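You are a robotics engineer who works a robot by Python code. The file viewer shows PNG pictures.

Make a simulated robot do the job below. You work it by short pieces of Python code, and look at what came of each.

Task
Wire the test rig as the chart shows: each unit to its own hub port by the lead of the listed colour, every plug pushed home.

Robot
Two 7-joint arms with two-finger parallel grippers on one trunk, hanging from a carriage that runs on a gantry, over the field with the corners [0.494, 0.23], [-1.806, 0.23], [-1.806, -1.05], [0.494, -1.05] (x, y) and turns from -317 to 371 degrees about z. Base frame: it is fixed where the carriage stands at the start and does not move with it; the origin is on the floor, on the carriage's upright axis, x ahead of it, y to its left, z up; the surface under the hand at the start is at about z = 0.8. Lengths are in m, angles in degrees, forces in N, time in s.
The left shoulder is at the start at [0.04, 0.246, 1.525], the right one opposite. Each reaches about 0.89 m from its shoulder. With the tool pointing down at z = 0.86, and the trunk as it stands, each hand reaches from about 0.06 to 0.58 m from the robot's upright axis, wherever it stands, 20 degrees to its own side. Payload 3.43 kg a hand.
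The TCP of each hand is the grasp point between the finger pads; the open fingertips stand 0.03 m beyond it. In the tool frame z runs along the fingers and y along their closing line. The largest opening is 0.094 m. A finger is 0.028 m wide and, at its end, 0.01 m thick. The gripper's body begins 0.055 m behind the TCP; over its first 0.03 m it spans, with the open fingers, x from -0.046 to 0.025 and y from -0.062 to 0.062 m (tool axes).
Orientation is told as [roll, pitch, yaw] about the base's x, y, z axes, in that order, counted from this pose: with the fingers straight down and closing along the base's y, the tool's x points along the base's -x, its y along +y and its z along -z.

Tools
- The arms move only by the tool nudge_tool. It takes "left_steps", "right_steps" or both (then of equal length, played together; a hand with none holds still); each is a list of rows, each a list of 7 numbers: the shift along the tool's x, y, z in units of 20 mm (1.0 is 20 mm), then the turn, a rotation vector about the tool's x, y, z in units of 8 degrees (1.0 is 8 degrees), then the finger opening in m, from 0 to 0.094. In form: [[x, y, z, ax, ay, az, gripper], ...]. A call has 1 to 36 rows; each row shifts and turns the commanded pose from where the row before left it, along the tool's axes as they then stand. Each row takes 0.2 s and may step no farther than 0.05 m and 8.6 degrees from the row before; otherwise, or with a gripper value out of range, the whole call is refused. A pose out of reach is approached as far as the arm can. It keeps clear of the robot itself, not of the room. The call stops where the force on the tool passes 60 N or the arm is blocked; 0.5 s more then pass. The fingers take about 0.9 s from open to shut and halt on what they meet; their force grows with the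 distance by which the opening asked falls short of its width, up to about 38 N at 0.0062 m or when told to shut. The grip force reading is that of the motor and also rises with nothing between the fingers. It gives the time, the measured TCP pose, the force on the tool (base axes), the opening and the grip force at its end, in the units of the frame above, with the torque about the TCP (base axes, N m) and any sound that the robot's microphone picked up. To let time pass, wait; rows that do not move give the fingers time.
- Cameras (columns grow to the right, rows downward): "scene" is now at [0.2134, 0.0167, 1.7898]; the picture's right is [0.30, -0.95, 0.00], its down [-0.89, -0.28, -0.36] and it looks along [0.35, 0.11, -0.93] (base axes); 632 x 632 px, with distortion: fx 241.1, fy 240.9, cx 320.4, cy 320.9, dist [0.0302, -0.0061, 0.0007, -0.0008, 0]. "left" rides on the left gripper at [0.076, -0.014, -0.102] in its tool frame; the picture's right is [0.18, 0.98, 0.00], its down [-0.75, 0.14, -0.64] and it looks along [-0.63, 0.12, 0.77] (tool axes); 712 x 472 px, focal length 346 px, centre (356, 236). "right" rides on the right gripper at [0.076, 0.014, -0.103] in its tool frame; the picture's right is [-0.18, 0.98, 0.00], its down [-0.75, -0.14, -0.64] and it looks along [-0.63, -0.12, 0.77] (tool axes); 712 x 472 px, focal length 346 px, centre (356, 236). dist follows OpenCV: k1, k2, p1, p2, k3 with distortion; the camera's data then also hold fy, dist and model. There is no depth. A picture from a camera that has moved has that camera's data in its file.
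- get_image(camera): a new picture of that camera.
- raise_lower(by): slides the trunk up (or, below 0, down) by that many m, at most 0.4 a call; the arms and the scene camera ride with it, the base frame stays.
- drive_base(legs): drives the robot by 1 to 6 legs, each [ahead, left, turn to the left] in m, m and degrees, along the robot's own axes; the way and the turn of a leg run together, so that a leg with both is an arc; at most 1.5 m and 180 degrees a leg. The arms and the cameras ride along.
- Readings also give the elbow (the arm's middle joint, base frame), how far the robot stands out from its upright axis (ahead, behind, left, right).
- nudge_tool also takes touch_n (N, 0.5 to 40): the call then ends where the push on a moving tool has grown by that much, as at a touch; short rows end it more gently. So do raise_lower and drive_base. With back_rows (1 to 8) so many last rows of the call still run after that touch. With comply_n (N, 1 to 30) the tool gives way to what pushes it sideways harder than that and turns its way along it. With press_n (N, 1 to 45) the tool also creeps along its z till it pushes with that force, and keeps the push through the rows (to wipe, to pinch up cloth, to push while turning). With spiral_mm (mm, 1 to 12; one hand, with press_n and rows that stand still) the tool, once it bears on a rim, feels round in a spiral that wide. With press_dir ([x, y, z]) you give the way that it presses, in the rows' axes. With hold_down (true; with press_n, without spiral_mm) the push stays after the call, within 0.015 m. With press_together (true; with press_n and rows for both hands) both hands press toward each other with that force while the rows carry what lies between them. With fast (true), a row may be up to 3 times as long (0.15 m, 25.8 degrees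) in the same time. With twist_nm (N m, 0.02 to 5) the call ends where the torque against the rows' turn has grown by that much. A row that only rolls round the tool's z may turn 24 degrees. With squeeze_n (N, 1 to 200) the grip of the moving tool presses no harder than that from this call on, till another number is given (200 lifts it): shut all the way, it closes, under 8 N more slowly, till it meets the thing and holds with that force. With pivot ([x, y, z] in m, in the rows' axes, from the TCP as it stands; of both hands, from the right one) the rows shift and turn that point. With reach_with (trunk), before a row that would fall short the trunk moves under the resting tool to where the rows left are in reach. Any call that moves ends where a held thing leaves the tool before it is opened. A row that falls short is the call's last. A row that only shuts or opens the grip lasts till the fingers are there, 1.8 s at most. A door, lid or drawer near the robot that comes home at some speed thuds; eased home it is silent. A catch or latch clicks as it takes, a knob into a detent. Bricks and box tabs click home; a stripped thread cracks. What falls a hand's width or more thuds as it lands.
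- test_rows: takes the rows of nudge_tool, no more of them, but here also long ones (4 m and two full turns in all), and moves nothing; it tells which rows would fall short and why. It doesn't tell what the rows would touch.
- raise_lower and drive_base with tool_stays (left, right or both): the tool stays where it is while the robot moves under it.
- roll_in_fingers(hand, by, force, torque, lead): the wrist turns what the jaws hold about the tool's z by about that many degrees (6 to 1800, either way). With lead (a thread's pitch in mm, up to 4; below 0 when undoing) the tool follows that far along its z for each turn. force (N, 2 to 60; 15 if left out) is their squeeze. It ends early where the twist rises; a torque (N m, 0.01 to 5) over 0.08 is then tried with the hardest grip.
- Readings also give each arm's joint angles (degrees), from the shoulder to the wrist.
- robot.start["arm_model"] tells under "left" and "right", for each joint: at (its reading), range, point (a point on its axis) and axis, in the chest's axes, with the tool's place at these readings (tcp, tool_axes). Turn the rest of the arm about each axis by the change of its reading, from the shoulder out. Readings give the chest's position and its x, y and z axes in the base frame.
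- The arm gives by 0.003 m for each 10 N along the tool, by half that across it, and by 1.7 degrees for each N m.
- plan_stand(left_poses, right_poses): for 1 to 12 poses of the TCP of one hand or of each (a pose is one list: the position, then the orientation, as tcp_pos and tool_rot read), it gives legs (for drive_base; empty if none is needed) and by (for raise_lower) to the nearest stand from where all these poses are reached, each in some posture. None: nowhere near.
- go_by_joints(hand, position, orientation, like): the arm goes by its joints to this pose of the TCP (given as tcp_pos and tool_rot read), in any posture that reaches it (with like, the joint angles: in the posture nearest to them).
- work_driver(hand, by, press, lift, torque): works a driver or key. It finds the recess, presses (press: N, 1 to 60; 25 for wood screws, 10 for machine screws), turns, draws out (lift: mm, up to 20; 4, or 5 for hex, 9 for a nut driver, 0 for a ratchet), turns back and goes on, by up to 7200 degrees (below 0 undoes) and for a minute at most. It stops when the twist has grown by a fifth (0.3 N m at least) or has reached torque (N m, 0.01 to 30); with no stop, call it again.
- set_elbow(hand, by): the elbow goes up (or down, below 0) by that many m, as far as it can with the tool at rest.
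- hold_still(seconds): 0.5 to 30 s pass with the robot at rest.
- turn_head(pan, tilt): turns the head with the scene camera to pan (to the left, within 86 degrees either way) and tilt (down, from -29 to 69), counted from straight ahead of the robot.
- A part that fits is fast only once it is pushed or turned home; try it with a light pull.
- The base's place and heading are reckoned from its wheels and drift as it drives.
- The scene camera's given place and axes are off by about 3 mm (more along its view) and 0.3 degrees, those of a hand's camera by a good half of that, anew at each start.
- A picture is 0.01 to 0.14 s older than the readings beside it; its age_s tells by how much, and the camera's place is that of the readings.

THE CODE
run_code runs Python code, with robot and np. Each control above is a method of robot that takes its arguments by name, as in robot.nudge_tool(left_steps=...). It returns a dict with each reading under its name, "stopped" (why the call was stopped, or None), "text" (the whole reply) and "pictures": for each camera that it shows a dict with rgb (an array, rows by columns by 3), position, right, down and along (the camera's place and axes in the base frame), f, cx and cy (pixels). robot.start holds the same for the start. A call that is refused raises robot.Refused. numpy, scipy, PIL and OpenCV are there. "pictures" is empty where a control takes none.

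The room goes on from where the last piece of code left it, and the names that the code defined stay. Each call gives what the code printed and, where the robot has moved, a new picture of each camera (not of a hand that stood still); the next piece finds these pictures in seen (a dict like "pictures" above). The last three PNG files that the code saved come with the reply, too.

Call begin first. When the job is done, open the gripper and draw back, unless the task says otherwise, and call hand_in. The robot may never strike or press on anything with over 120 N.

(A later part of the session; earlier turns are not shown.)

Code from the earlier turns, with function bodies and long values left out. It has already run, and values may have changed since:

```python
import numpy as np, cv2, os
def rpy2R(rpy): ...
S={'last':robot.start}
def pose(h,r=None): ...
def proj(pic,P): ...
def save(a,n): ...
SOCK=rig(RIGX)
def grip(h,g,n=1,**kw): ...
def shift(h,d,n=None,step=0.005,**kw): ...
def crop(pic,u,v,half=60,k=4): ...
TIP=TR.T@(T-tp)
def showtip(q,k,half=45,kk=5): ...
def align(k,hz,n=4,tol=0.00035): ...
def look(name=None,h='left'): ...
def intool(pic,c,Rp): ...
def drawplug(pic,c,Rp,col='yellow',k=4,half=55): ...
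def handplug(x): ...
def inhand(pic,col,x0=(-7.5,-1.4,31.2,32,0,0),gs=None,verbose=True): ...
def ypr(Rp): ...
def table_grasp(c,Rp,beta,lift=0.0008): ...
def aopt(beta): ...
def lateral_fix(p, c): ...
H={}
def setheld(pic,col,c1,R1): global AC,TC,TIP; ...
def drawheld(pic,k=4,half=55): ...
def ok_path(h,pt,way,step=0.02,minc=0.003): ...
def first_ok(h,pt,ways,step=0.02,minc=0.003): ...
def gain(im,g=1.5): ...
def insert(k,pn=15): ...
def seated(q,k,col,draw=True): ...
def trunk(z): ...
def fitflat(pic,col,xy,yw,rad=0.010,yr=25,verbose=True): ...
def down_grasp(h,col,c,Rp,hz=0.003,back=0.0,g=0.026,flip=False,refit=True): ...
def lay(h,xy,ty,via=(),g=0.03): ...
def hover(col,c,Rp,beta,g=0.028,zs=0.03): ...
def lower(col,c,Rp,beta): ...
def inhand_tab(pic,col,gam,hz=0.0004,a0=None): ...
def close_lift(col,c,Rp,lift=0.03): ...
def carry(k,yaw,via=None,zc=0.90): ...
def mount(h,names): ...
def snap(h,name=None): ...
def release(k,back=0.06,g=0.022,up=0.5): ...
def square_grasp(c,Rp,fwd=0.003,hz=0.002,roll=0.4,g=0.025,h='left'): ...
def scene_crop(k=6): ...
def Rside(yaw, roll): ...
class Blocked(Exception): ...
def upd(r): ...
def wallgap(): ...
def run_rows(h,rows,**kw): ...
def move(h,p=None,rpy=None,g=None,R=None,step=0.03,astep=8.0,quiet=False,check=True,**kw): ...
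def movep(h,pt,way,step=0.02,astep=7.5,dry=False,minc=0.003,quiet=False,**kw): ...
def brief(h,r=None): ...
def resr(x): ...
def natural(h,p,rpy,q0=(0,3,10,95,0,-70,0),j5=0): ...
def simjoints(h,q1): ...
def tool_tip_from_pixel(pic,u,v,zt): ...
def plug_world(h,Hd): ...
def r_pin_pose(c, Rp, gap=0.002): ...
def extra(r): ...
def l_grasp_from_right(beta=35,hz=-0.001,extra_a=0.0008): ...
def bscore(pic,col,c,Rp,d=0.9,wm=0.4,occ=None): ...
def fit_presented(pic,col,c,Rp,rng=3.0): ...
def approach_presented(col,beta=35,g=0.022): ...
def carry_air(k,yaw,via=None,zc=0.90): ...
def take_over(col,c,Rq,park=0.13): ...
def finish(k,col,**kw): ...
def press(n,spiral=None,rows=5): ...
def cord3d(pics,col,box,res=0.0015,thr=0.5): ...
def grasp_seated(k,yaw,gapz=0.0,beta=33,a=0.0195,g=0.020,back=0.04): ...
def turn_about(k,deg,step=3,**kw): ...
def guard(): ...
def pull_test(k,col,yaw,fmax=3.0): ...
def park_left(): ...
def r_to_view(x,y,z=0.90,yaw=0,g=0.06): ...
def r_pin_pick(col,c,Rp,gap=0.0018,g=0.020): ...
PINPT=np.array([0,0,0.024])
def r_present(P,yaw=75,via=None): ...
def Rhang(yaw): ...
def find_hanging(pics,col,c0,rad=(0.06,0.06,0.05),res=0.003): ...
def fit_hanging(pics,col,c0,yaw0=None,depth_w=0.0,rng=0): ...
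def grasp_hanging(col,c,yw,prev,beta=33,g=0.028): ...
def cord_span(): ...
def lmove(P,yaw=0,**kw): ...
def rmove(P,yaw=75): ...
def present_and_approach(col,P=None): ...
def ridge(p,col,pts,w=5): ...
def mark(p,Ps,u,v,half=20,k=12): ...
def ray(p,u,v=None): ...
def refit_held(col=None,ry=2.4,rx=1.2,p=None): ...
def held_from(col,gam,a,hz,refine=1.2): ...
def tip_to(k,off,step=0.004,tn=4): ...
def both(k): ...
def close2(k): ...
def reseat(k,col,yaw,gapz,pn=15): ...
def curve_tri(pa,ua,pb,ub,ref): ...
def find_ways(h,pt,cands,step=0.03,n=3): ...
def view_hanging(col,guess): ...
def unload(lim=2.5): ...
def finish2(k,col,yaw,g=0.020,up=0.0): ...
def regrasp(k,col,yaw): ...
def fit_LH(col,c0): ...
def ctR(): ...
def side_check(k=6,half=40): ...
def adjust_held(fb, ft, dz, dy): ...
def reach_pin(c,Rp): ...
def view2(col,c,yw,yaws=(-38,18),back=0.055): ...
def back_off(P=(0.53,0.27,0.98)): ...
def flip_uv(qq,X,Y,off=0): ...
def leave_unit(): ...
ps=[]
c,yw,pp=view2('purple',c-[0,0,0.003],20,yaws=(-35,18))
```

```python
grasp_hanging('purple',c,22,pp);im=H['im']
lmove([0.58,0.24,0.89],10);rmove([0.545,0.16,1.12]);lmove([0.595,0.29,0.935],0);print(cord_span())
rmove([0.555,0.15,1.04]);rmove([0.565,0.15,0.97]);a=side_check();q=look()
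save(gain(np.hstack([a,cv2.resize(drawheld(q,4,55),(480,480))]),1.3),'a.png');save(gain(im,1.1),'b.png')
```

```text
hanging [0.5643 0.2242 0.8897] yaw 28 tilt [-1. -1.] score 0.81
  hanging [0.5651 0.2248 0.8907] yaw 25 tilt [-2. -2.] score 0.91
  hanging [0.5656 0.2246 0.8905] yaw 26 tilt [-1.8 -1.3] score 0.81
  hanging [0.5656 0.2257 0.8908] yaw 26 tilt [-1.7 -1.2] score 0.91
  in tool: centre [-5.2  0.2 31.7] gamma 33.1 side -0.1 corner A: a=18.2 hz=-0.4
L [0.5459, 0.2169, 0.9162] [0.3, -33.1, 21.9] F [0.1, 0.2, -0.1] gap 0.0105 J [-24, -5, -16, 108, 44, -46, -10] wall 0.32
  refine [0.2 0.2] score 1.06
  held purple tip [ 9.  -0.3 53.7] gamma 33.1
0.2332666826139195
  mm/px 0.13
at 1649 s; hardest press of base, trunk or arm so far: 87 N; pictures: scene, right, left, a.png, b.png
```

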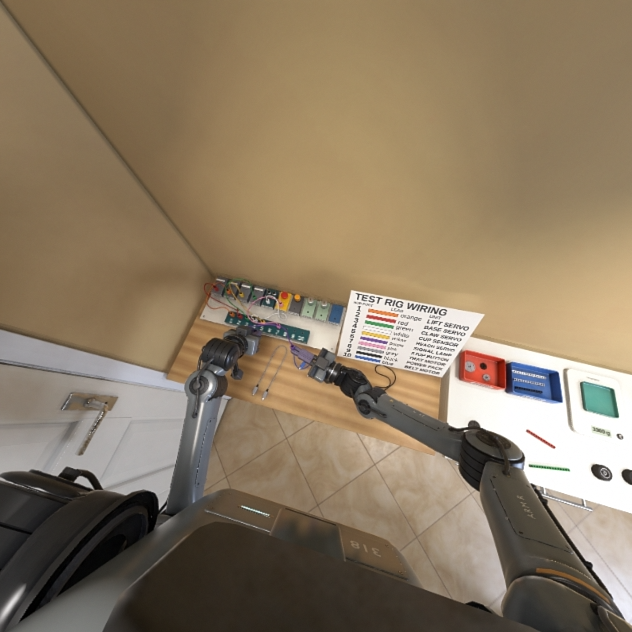

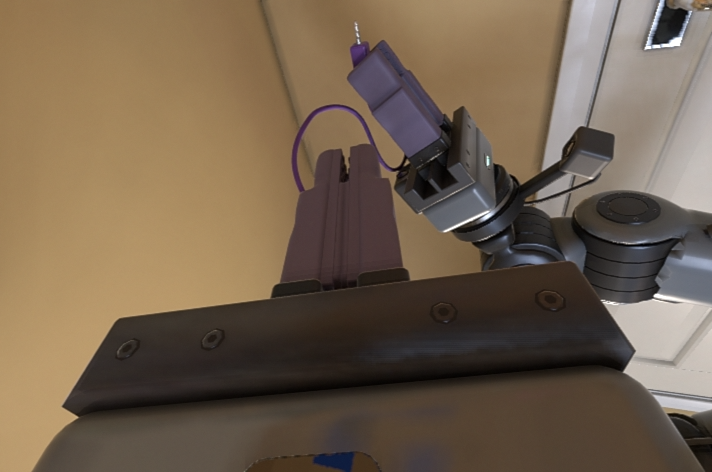

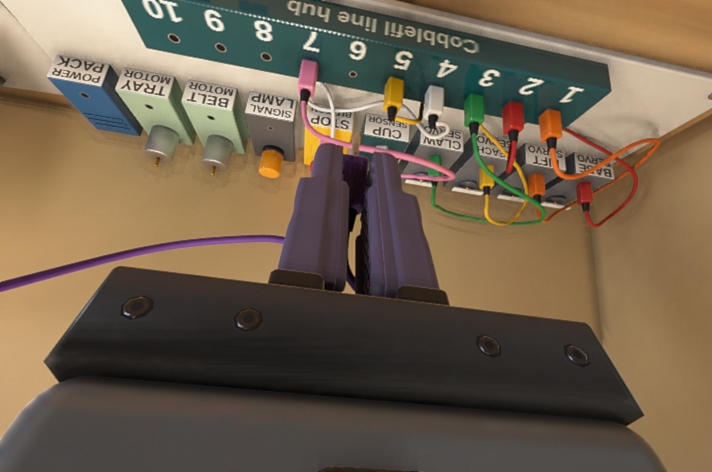

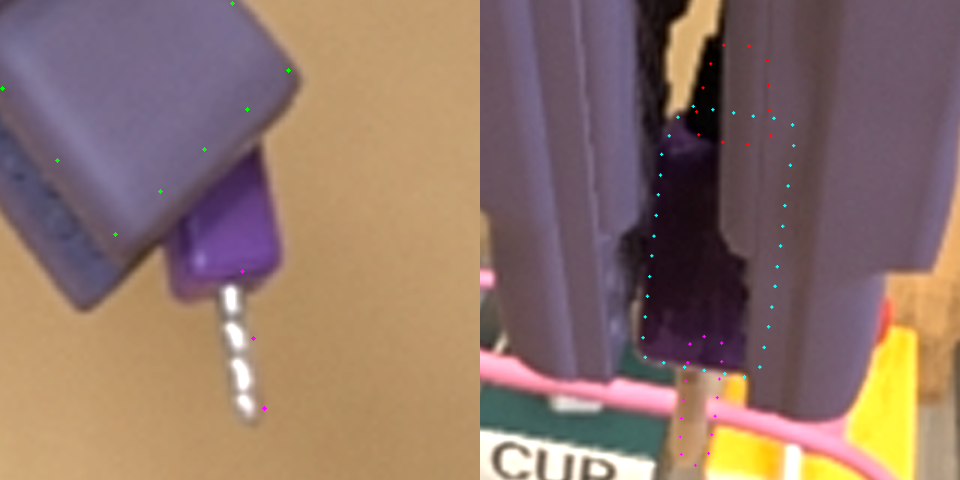

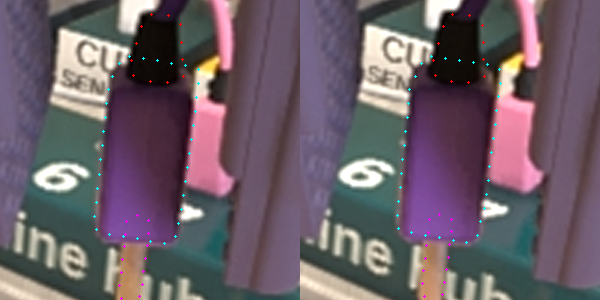

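```python
adjust_held(-1.6,-2.2,0,0.6)
def carry_low(k,yaw,x0=0.615):
    RI=rpy2R([0,-H['gam'],yaw]);s=SOCK[k];d=np.array([np.cos(np.radians(yaw)),np.sin(np.radians(yaw)),0])
    r=movep('left',TIP,[(s-d*(s[0]-x0)+[0,0,0.05],RI),(s-d*0.04+[0,0,0.016],RI),(s+[0,0,0.013],RI)],step=0.008,touch_n=4)
    if r['stopped']: raise Blocked('touch while carrying')
    q=align(k,0.009,n=2,tol=0.0007);H['im4']=np.hstack([drawheld(q,4,55),showtip(q,k,44,5)]);return q
q=carry_low('h6',0);print(cord_span());save(gain(H['im4'],1.3),'a.png')
```

```text
held purple tip [10.9  0.3 52.4] gamma 35.5
L [0.6481, 0.2899, 0.8973] [0.0, -35.6, 0.1] F [-0.2, -0.5, 0.4] gap 0.0105 J [-12, -1, 8, 95, -8, -48, -1] wall 0.30
  align h6 err [-2.1  -0.39 -4.57] tilt [-0.1  0. ] 6
  align h6 err [0.37 0.29 0.5 ] tilt [-0.1  0. ] 6
0.21533017099348764
at 1657 s; hardest press of base, trunk or arm so far: 87 N; pictures: scene, left, a.png
```

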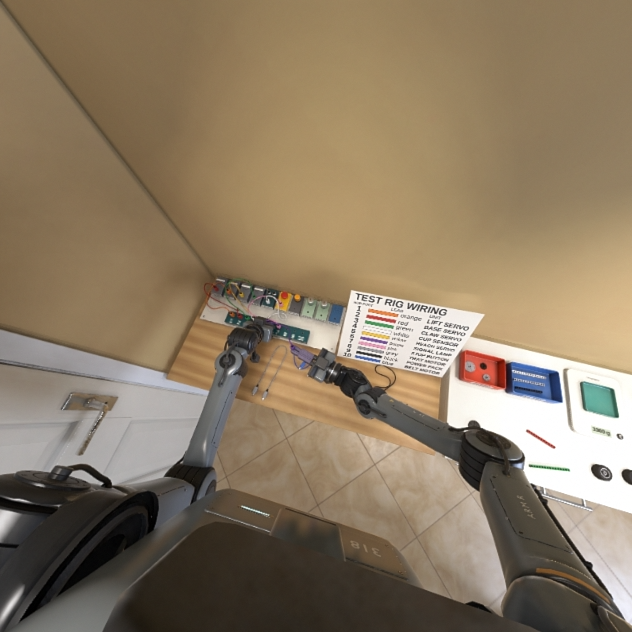

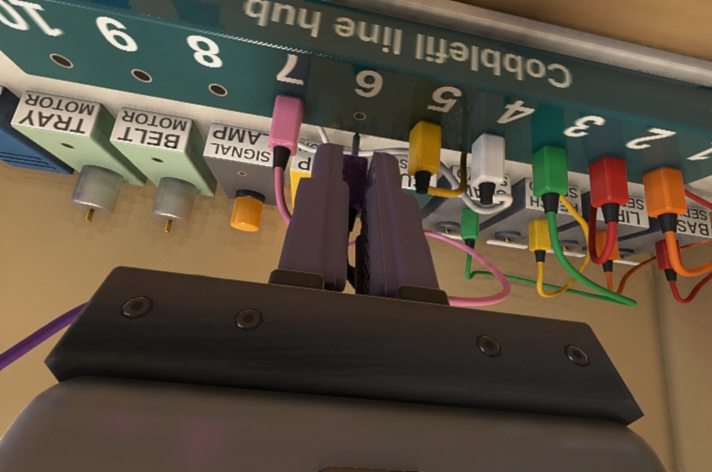

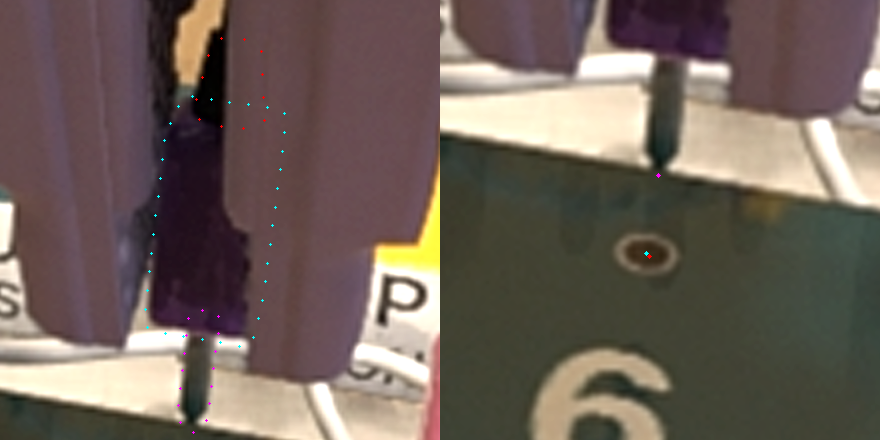

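```python
adjust_held(0.2,0.2,0.6,-0.3);finish2('h6','purple',0,g=0.019)
```

```text
held purple tip [10.4  0.  52.1] gamma 35.5
tip-socket mm [ 0.15 -0.63 -2.52] 5
   the left tool went since the first touch: [-0.0007, -0.001, -0.0063] | heard: snap
  F [0.51, 0.85, 7.61] [0.9, -37.1, 0.7]
tip-socket mm [  1.06  -0.19 -14.41] 2
 seat h6 purple gap mm 0.6 (edge 14)
at 1682 s; hardest press of base, trunk or arm so far: 87 N; pictures: scene, left, a.png
```

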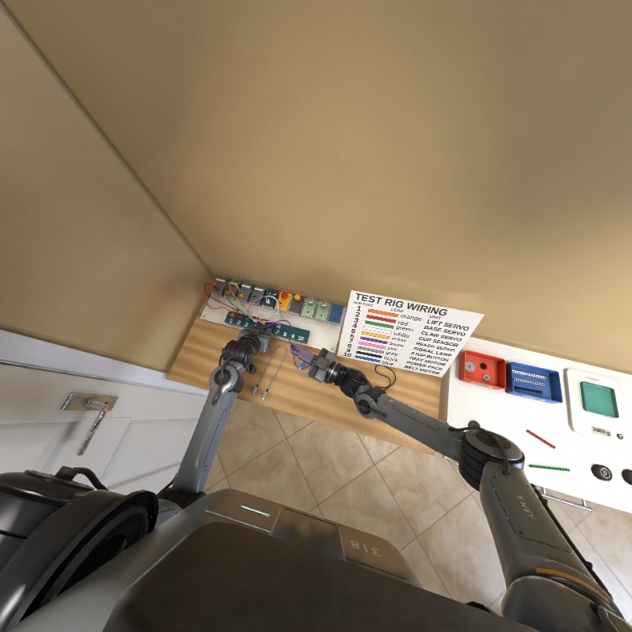

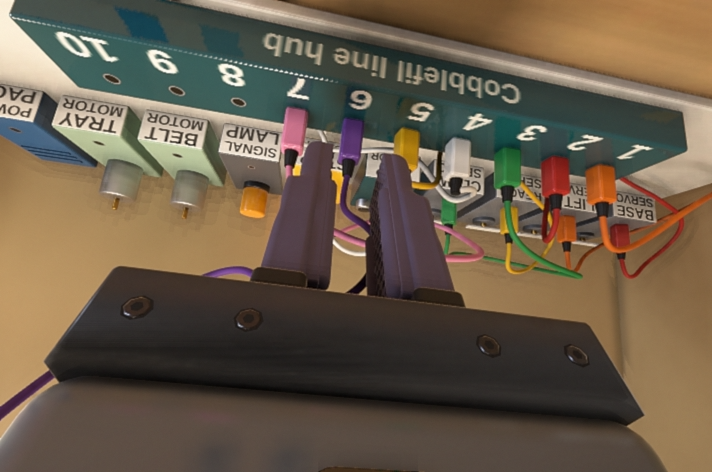

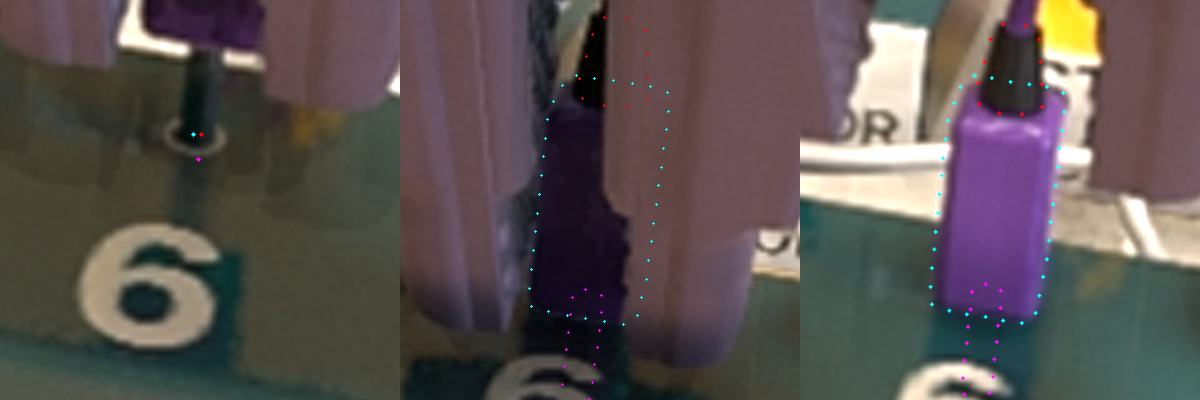

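```python
back_off((0.53,0.29,0.98))
c,Rq=present_and_approach('purple',[0.57,0.16,0.94])
```

```text
[([0.57, 0.286, 0.931], [1.0, -37.0, 1.0]), ([0.53, 0.29, 0.98], [0.0, -35.0, -10.0])]
L [0.529, 0.2899, 0.9803] [0.2, -35.0, -9.9] F [-0.2, 0.9, 0.7] gap 0.0189 J [-31, 0, 18, 123, -37, -53, 15] wall 0.25
  path 0 ok
L [0.5319, 0.1705, 1.0158] [-0.6, -34.8, -14.7] F [0.2, -1.2, -0.4] gap 0.0218 J [-32, 4, -10, 129, -3, -62, -3] wall 0.31
  presented fit [ 2.9  1.4  0.4 -2.3 -0. ] score 0.97
  in tool: centre [-5.1  2.4 63.1] gamma 34.9 side 0.4 corner A: a=44.2 hz=17.7
  presented fit [ 0.5  0.6  0.4 -0.   0. ] score 0.94
  in tool: centre [-3.   0.6 45.5] gamma 34.9 side 0.5 corner A: a=31.0 hz=5.9
  presented fit [-0.6 -1.   0.3 -0.   0. ] score 0.88
  in tool: centre [-5.7  0.4 30.7] gamma 34.8 side 0.4 corner A: a=17.4 hz=-0.4
  residual mm [-1.3  0.2 -1. ]
  presented fit [ 1.4  1.1  0.2  0.6 -0.4] score 0.84
  in tool: centre [-3.9 -0.9 32.5] gamma 34.9 side 0.7 corner A: a=19.8 hz=-0.9
at 1703 s; hardest press of base, trunk or arm so far: 87 N; pictures: scene, right, left, a.png
```

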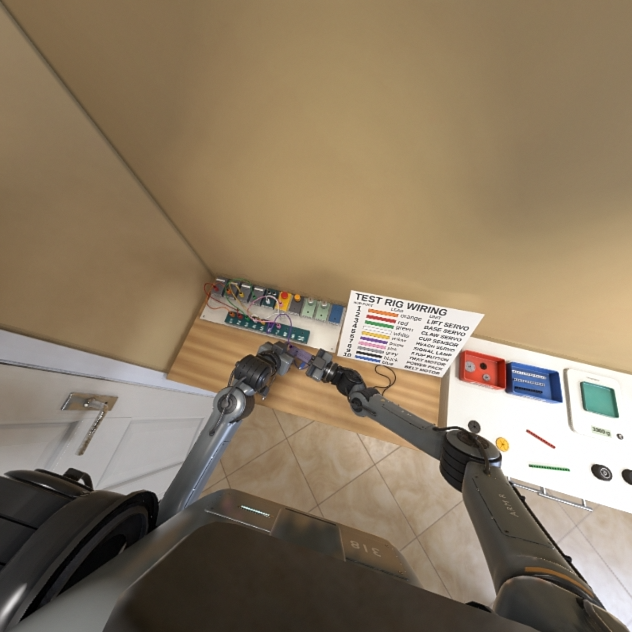

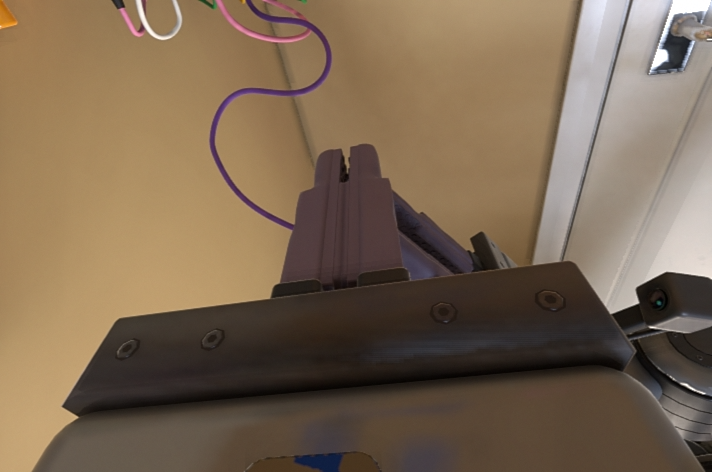

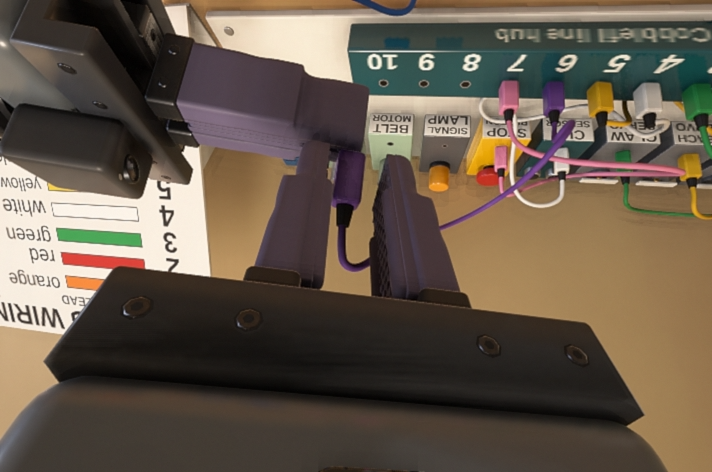

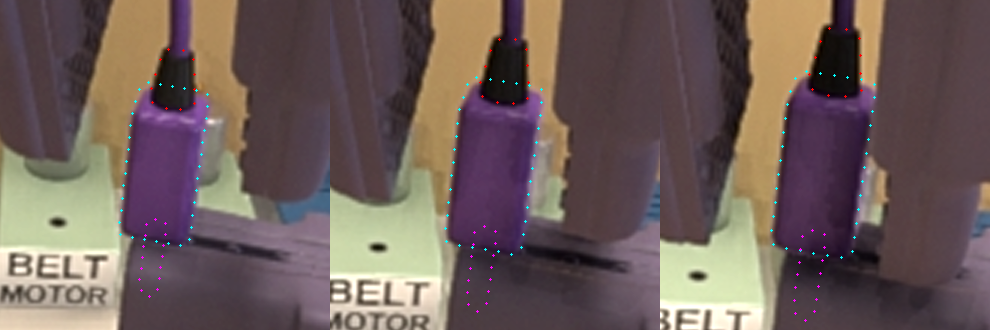

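```python
def take2(col,c,Rq):
    pl=H['pres'][0];tp,TR=pl['tcp'];ey=(TR.T@(c-tp))[1]
    if abs(ey)>0.0007:
        shift('left',TR@[0,ey,0],step=0.001,touch_n=3)
        pl=look();c0,Rq0,_,_=l_grasp_from_right();c,Rq=fit_presented(pl,col,c0,Rq0);intool(pl,c,Rq);H['pres']=(pl,c,Rq)
    grip('left',0,squeeze_n=10);g=S['last']['left_finger_gap'];print(g)
    assert 0.0105<g<0.0128
    take_over(col,c,Rq,park=0.11);return side_check(k=5,half=44)
sa=take2('purple',c,Rq)
lmove([0.64,0.19,0.95],10)
q=carry_air('LAMP',15,via=(0.71,0.21),zc=0.925)
save(gain(np.hstack([sa,H['im4']]),1.3),'a.png')
```

```text
presented fit [ 1.8  1.8  0.5 -2.7 -0.2] score 0.83
  in tool: centre [-3.2  0.3 31.1] gamma 35.0 side 0.7 corner A: a=19.1 hz=-2.2
0.0115
L [0.5504, 0.1669, 0.9911] [-0.6, -34.8, -14.8] F [0.2, 0.0, 0.1] gap 0.0107 J [-28, 3, -10, 123, -3, -60, -3] wall 0.32
  refine [-0.  0.] score 0.93
  held purple tip [11.7 -0.1 52.4] gamma 35.0
  mm/px 0.15
  path 0 ok
L [0.7382, 0.2195, 0.8982] [-0.2, -34.9, 14.9] F [-0.2, 0.3, -0.4] gap 0.0107 J [5, -4, -10, 78, 25, -48, 0] wall 0.32
  align LAMP err [-0.57 -2.29 -6.3 ] tilt [-0.1 -0.2] 2
  align LAMP err [-0.86  0.19  0.12] tilt [-0.2 -0.1] 2
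 loc LAMP:0.0 d [0.5 0.2 0.9] [ 0.01 -0.02  0.  ]
  align LAMP err [ 0.57  0.65 -0.07] tilt [-0.2 -0.1] 1
at 1728 s; hardest press of base, trunk or arm so far: 87 N; pictures: scene, right, left, a.png
```

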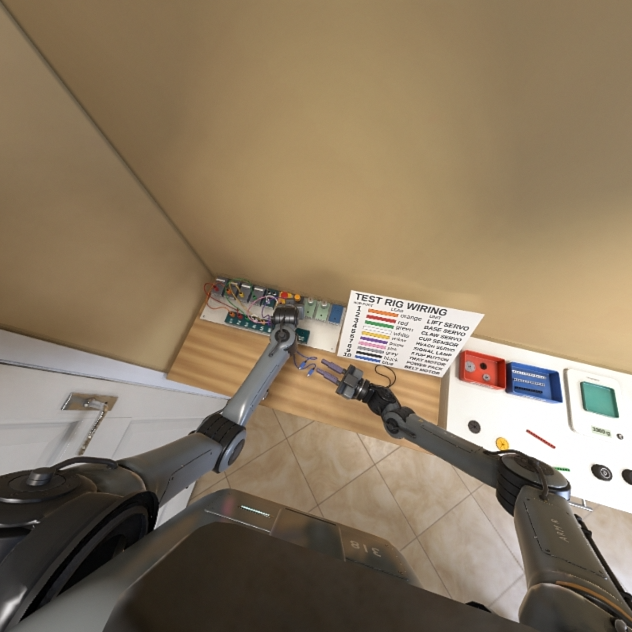

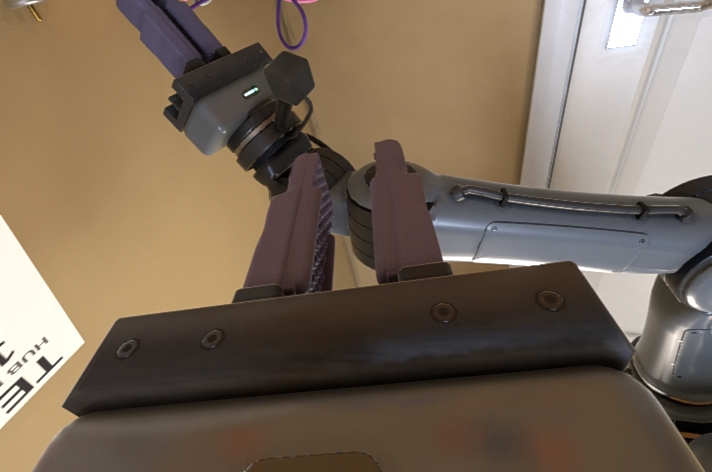

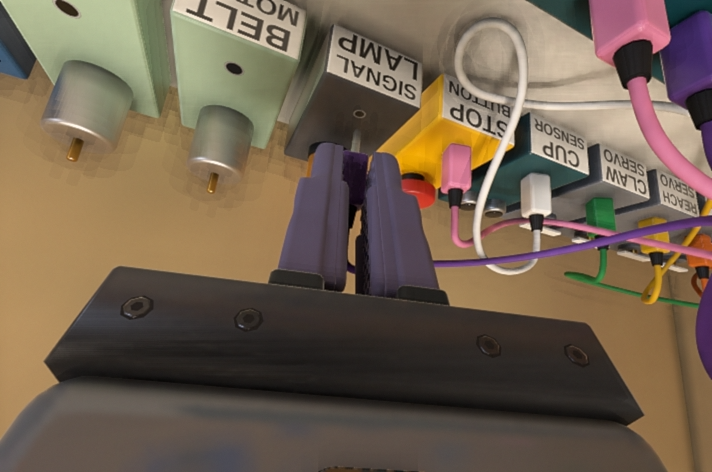

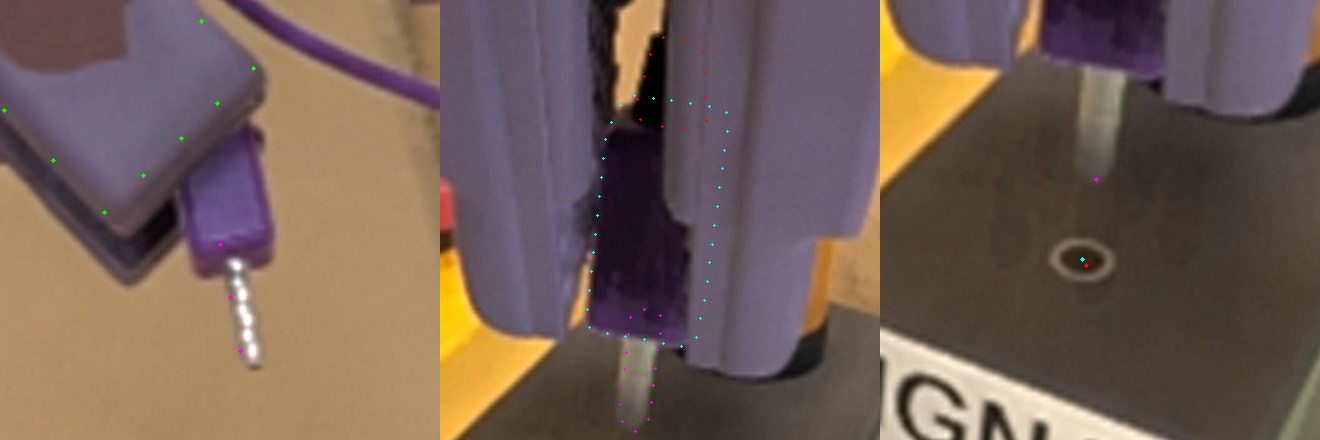

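```python
adjust_held(0.4,0.4,-0.2,0);finish2('LAMP','purple',15,up=0.4)
```

```text
held purple tip [11.5 -0.1 52.8] gamma 35.0
  (touch)
tip-socket mm [ 0.37  0.39 -1.75] 2
   the left tool went since the first touch: [-0.0009, -0.0006, -0.0061] | heard: snap
  F [-0.33, -2.07, 6.22] [0.0, -36.4, 15.0]
tip-socket mm [  0.14  -0.64 -15.63] 0
 seat LAMP purple gap mm 0.2 (edge 15)
at 1742 s; hardest press of base, trunk or arm so far: 87 N; pictures: scene, left, a.png
```

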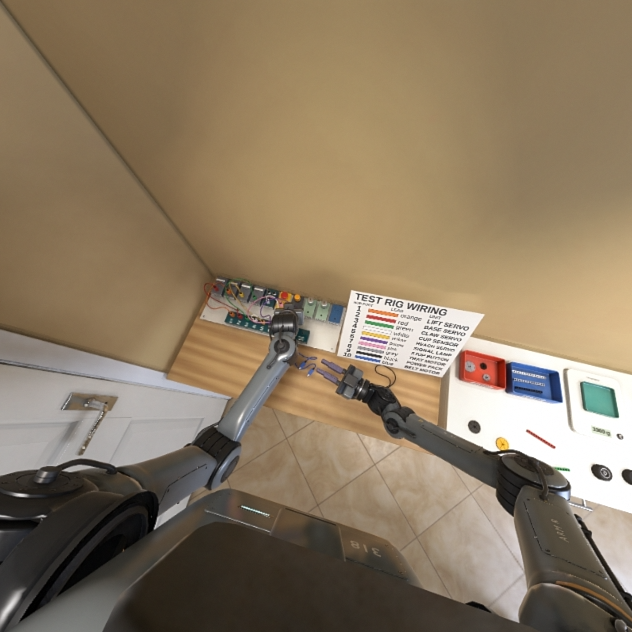

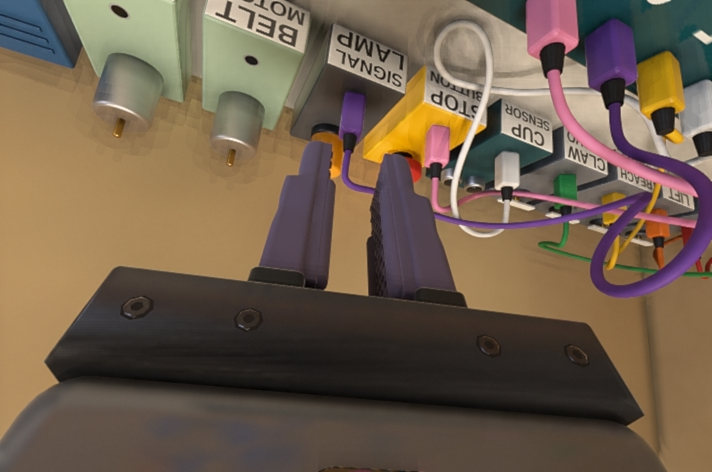

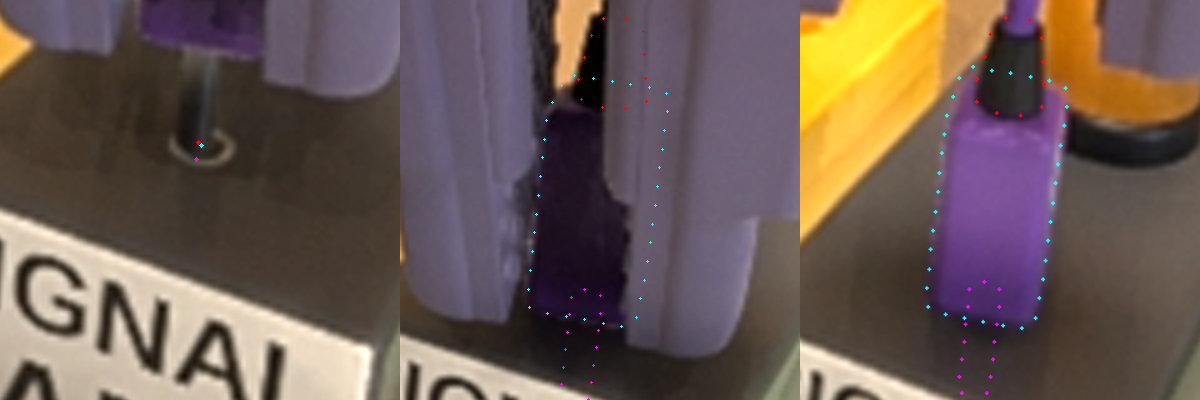

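```python
leave_unit();park_left()
p=r_to_view(0.505,0.10,0.90,g=0.07);c,Rp=fitflat(p,'blue',(0.535,0.095),175,rad=0.015);print(reach_pin(c,Rp))
save(gain(np.hstack([crop(p,356,170,100,3),cv2.resize(drawplug(p,c,Rp,'blue',3,50),(600,600))]),1.1),'a.png')
```

```text
[([0.688, 0.21, 0.958], [0.0, -36.0, 15.0]), ([0.6, 0.33, 0.99], [0.0, -35.0, 0.0])]
L [0.5985, 0.329, 0.99] [-0.1, -35.0, -0.1] F [-1.3, -0.2, 0.0] gap 0.0199 J [-16, -11, 26, 116, -30, -62, 3] wall 0.26
  path 0 ok
L [0.531, 0.4085, 0.9858] [-0.1, -35.0, -0.1] F [0.6, -0.5, 0.1] gap 0.0199 J [-18, -6, 44, 117, -61, -54, 22] wall 0.15
  path 0 ok
R [0.5069, 0.1001, 0.8976] [0.1, 0.3, -0.1] F [0.0, 0.0, 0.0] gap 0.0702 J [12, -7, -45, 73, -51, -85, 96] wall 0.15
  blue flat at [0.5355 0.092 ] yaw 155.0 score 1.42
(True, 'every row is in reach')
at 1758 s; hardest press of base, trunk or arm so far: 87 N; pictures: scene, right, left, a.png
```

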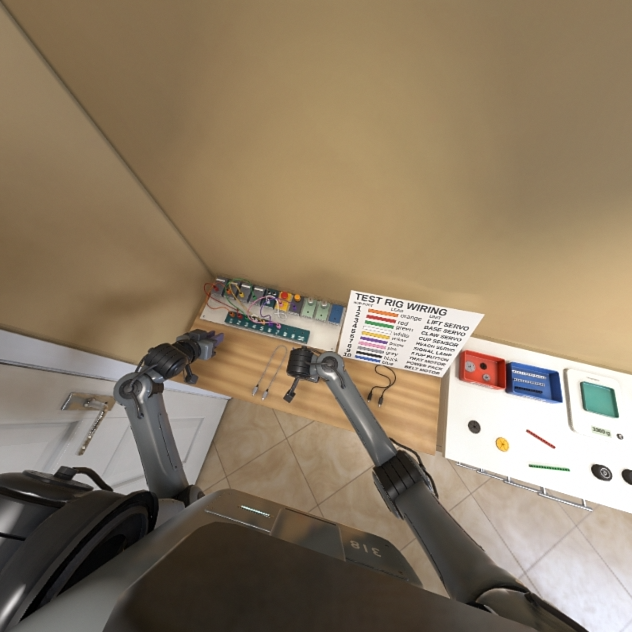

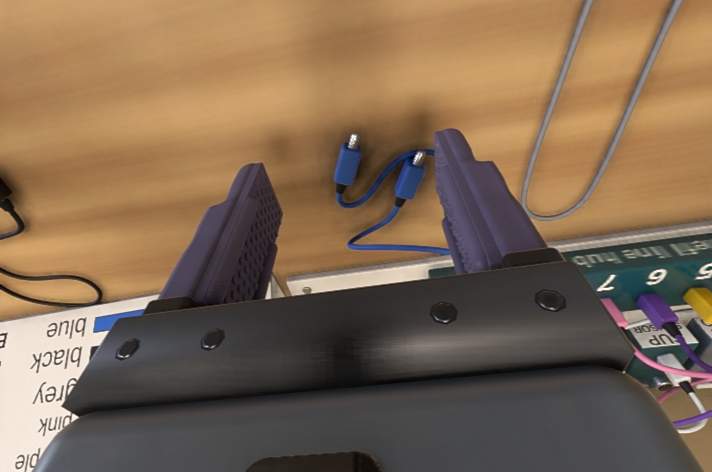

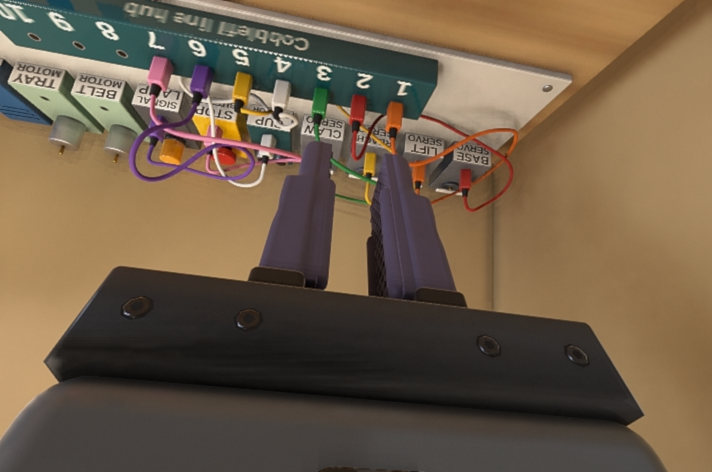

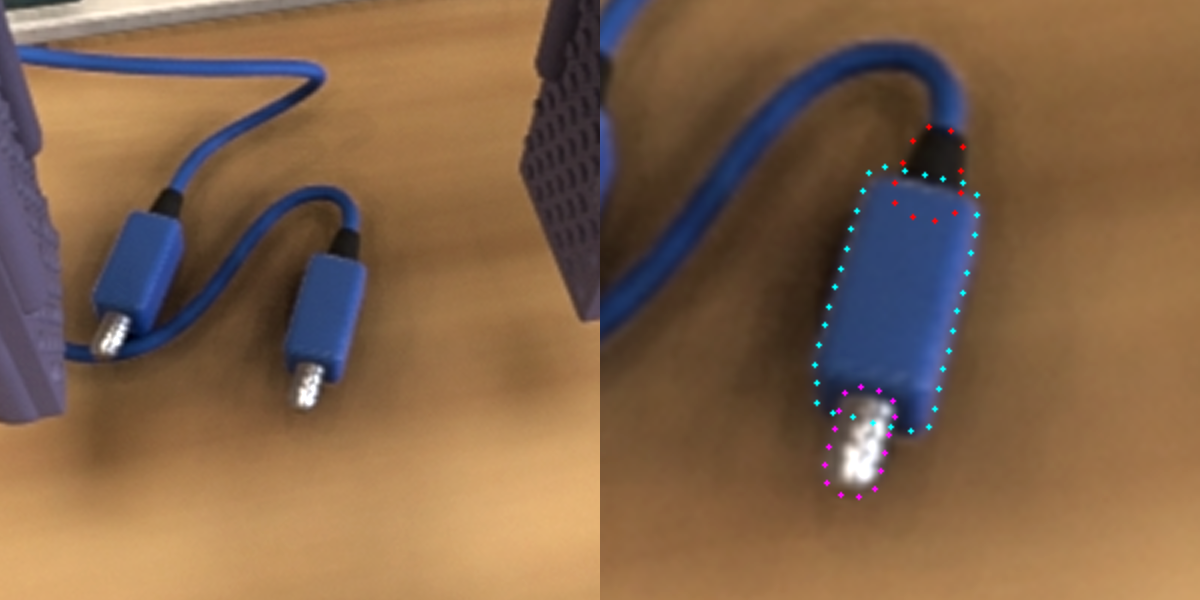

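```python
r_pin_pick('blue',c,Rp,gap=0.0015);shift('right',[0,0.0,0.05],step=0.01);save(gain(H['im'],1.3),'b.png')
W=find_ways('right',PINPT,[[([x,0.11,z1],rpy2R([0,pt1,yw1])),([0.53,0.13,1.08],rpy2R([0,-65,65])),([0.535,0.14,1.17],Rside(75,0))] for x in(0.52,0.54) for z1 in(0.95,0.92,0.99) for pt1,yw1 in((-35,35),(-30,0),(-45,10),(-20,50),(0,30))],n=1)
if not W: print(S['last']['right_joint angles'])
```

```text
blue flat at [0.534 0.093] yaw 154.5 score 0.97
  blue flat at [0.5354 0.0915] yaw 154.1 score 1.02
  (touch)
  touch z 0.8308
  blue flat at [0.534  0.0929] yaw 154.1 score 0.73
  in right tool [-27.2   0.4  24.1]
R [0.5091, 0.1025, 0.8321] [-0.2, -0.1, -25.4] F [0.8, 0.5, 0.3] gap 0.0039 J [16, -6, -54, 61, -32, -73, 109] wall 0.15
[([0.52, 0.11, 0.95], [0.0, -35.0, 35.0]), ([0.53, 0.13, 1.08], [0.0, -65.0, 65.0]), ([0.535, 0.14, 1.17], [75.0, -90.0, 0.0])]
at 1769 s; hardest press of base, trunk or arm so far: 87 N; pictures: scene, right, b.png
```

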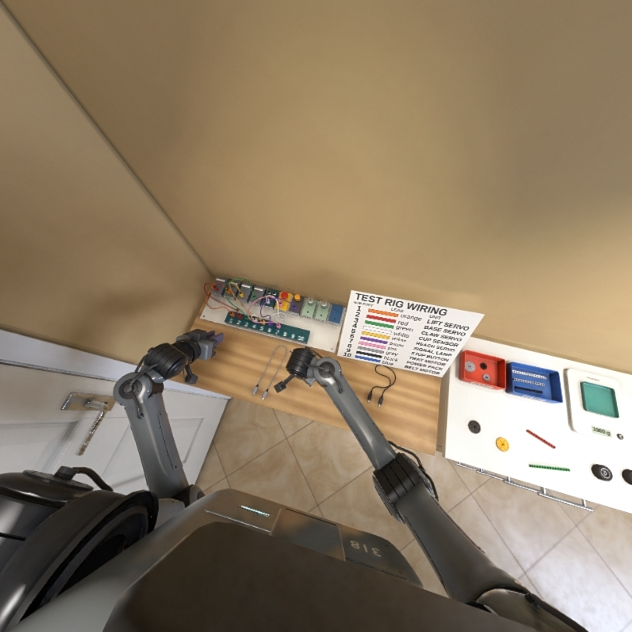

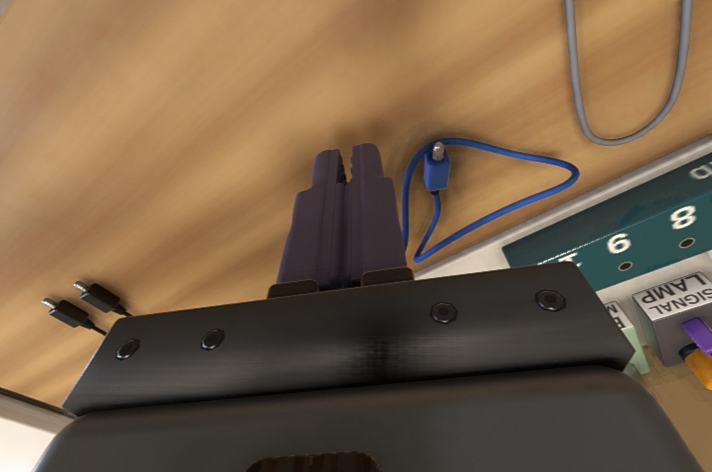

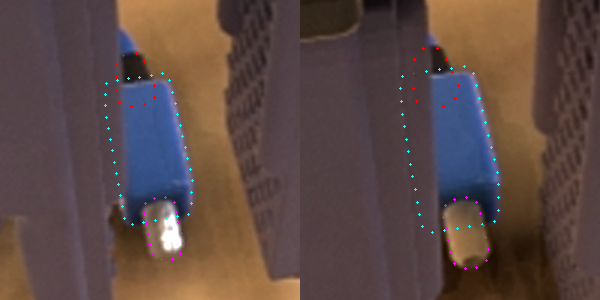

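```python
shift('right',[-0.03,0.0,-0.005],step=0.006,touch_n=4);p=look(h='right');save(gain(crop(p,430,190,130,2),1.2),'b.png')
W=find_ways('right',PINPT,[[([x,0.11,z1],rpy2R([0,pt1,yw1])),([0.525,0.13,1.08],rpy2R([0,-65,65])),([0.535,0.15,1.17],Rside(75,0))] for x in(0.50,0.52,0.54) for z1 in(0.95,0.92,0.99) for pt1,yw1 in((-35,35),(-30,0),(-45,10),(-20,50),(0,30))],n=1)
r=movep('right',PINPT,W[0],step=0.012,astep=6,touch_n=4);print(r['stopped'])
rmove([0.545,0.18,1.16]);upd(robot.hold_still(seconds=4))
c,yw,pp=view_hanging('blue',[0.57,0.21,0.88])
```

```text
[([0.5, 0.11, 0.95], [0.0, -35.0, 35.0]), ([0.525, 0.13, 1.08], [0.0, -65.0, 65.0]), ([0.535, 0.15, 1.17], [75.0, -90.0, 0.0])]
R [0.5284, 0.1253, 1.1698] [139.6, -89.8, -65.0] F [0.4, 0.7, -0.6] gap 0.0039 J [64, 29, -121, 114, 37, -4, 52] wall 0.15
None
  coarse [0.51  0.183 0.89 ] 0.79
  hanging [0.5119 0.1816 0.8924] yaw -11 tilt [-0.5  0.5] score 0.73
at 1806 s; hardest press of base, trunk or arm so far: 87 N; pictures: scene, right, left, b.png, a.png
```

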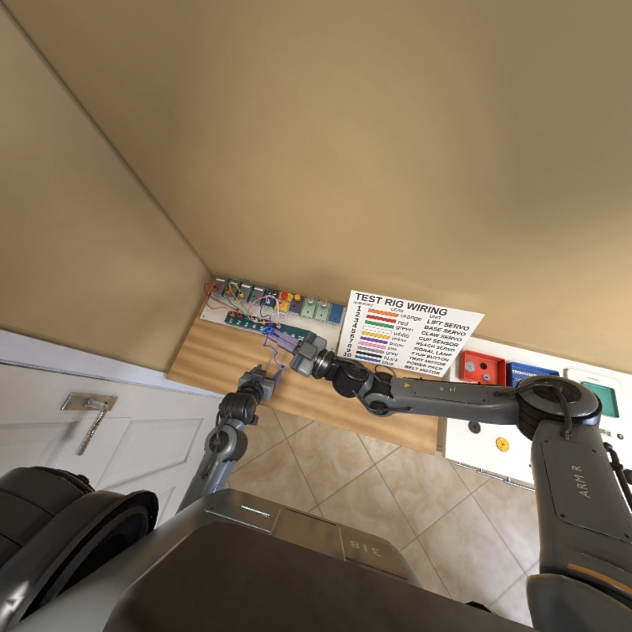

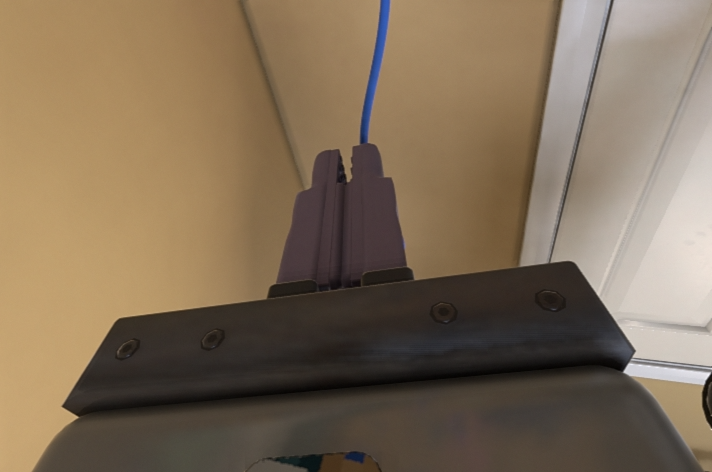

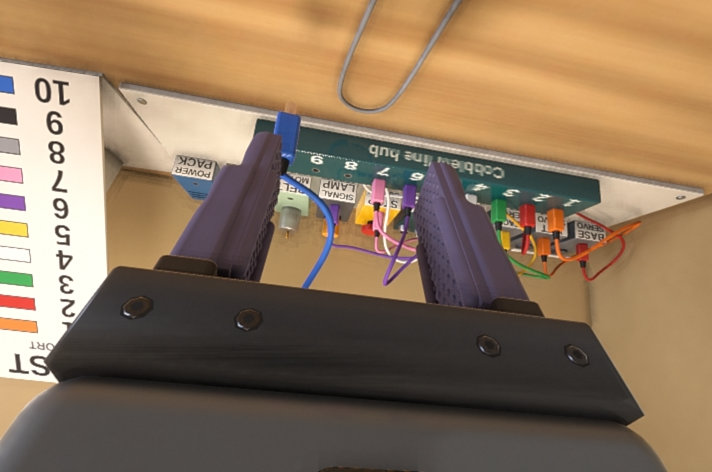

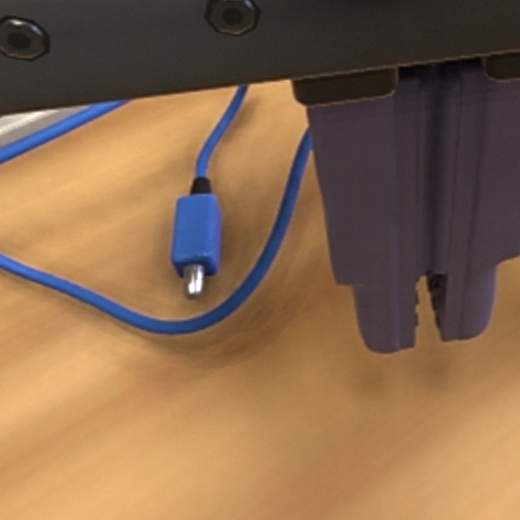

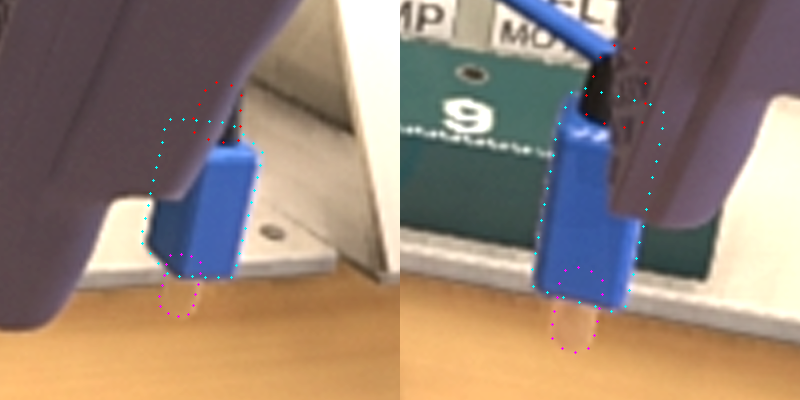

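```python
rmove([0.59,0.20,1.155]);upd(robot.hold_still(seconds=4))
c,yw,pp=view2('blue',c+[0.045,0.02,-0.005],0,yaws=(-40,10))
save(gain(np.hstack([crop(p,*proj(p,c+[0,0,0.02])[0],80,3) for p in pp]),1.1),'b.png')
```

```text
coarse [0.552 0.207 0.885] 1.04
  hanging [0.5538 0.205  0.8859] yaw -9 tilt [-0.9  0.2] score 1.00
at 1820 s; hardest press of base, trunk or arm so far: 87 N; pictures: scene, right, left, a.png, b.png
```

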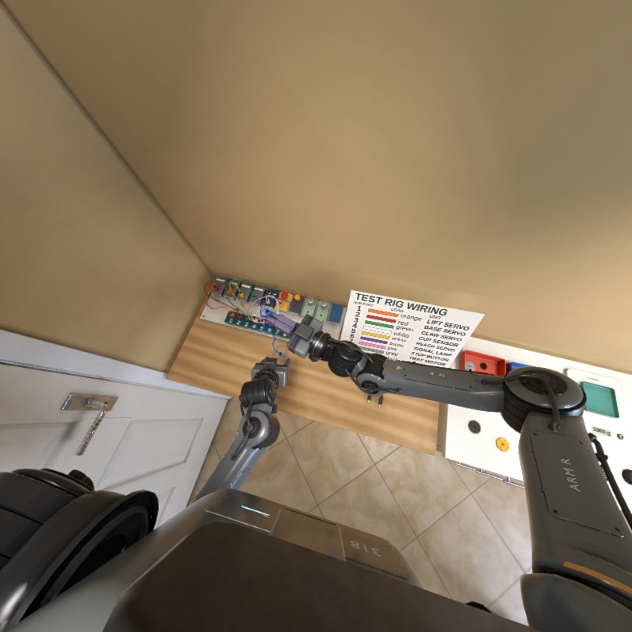

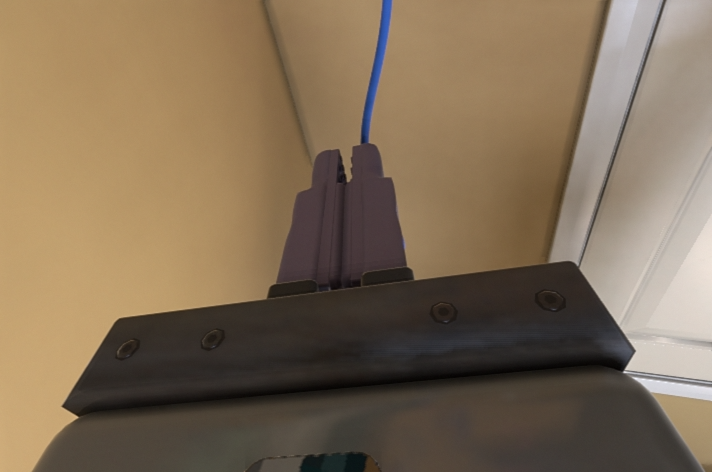

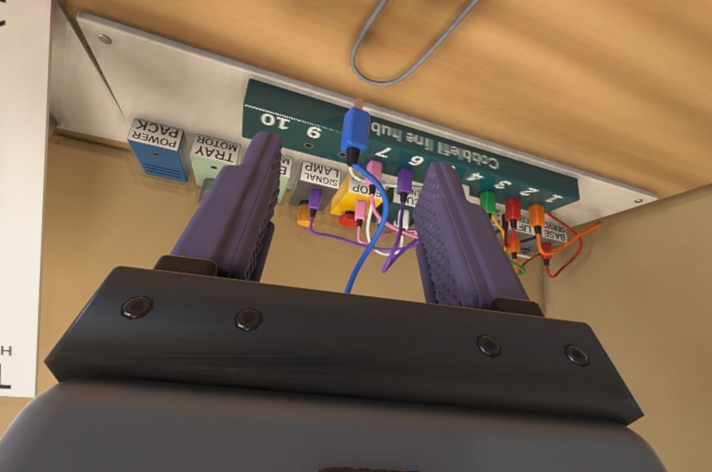

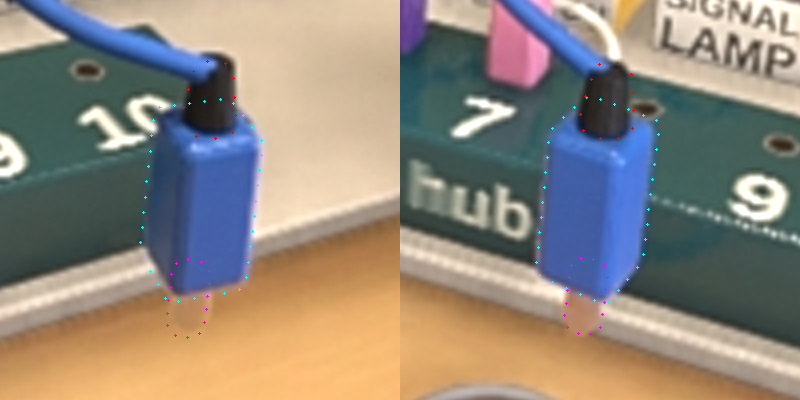

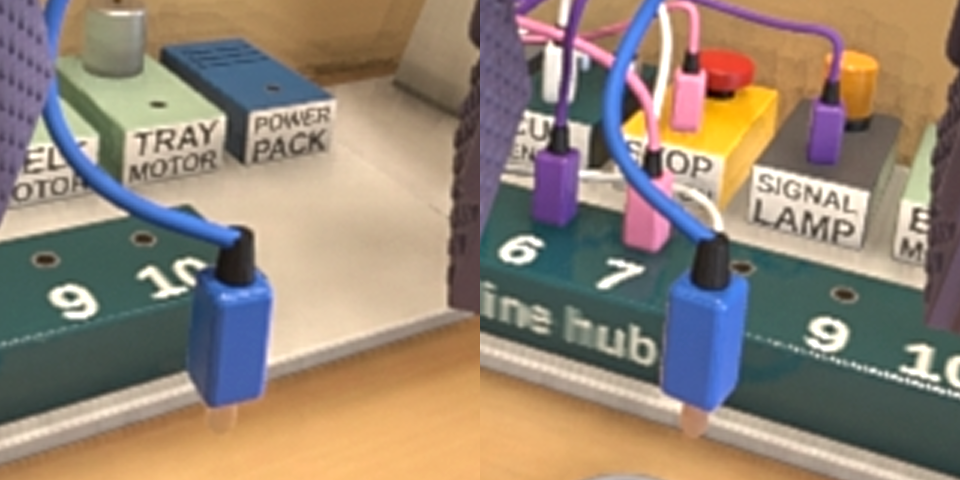

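```python
grasp_hanging('blue',c,-18,pp);im=H['im']
lmove([0.58,0.22,0.89],-5);rmove([0.575,0.13,1.12]);lmove([0.595,0.225,0.935],0);print(cord_span())
rmove([0.56,0.085,1.04]);rmove([0.565,0.085,0.97]);a=side_check();q=look()
save(gain(np.hstack([a,cv2.resize(drawheld(q,4,55),(480,480))]),1.3),'a.png');save(gain(im,1.1),'b.png')
```

```text
hanging [0.5537 0.2047 0.8857] yaw -9 tilt [-1.1 -0.1] score 0.91
  hanging [0.5542 0.2065 0.8854] yaw -10 tilt [-0.9  0.1] score 0.90
  hanging [0.5549 0.2066 0.8862] yaw -9 tilt [-1.  -0.1] score 0.87
  hanging [0.5546 0.2046 0.8855] yaw -10 tilt [-0.7 -0.1] score 0.91
  in tool: centre [-4.7 -0.2 32.4] gamma 33.2 side 0.0 corner A: a=19.1 hz=-0.4
L [0.5341, 0.2128, 0.9091] [-0.1, -33.2, -17.9] F [0.3, 0.6, -0.5] gap 0.0107 J [-29, 5, -1, 111, -17, -48, 3] wall 0.30
  refine [-0.6 -0.4] score 1.08
  held blue tip [ 6.8  0.3 49.9] gamma 33.2
0.21671173551255732
  mm/px 0.13
at 1849 s; hardest press of base, trunk or arm so far: 87 N; pictures: scene, right, left, a.png, b.png
```

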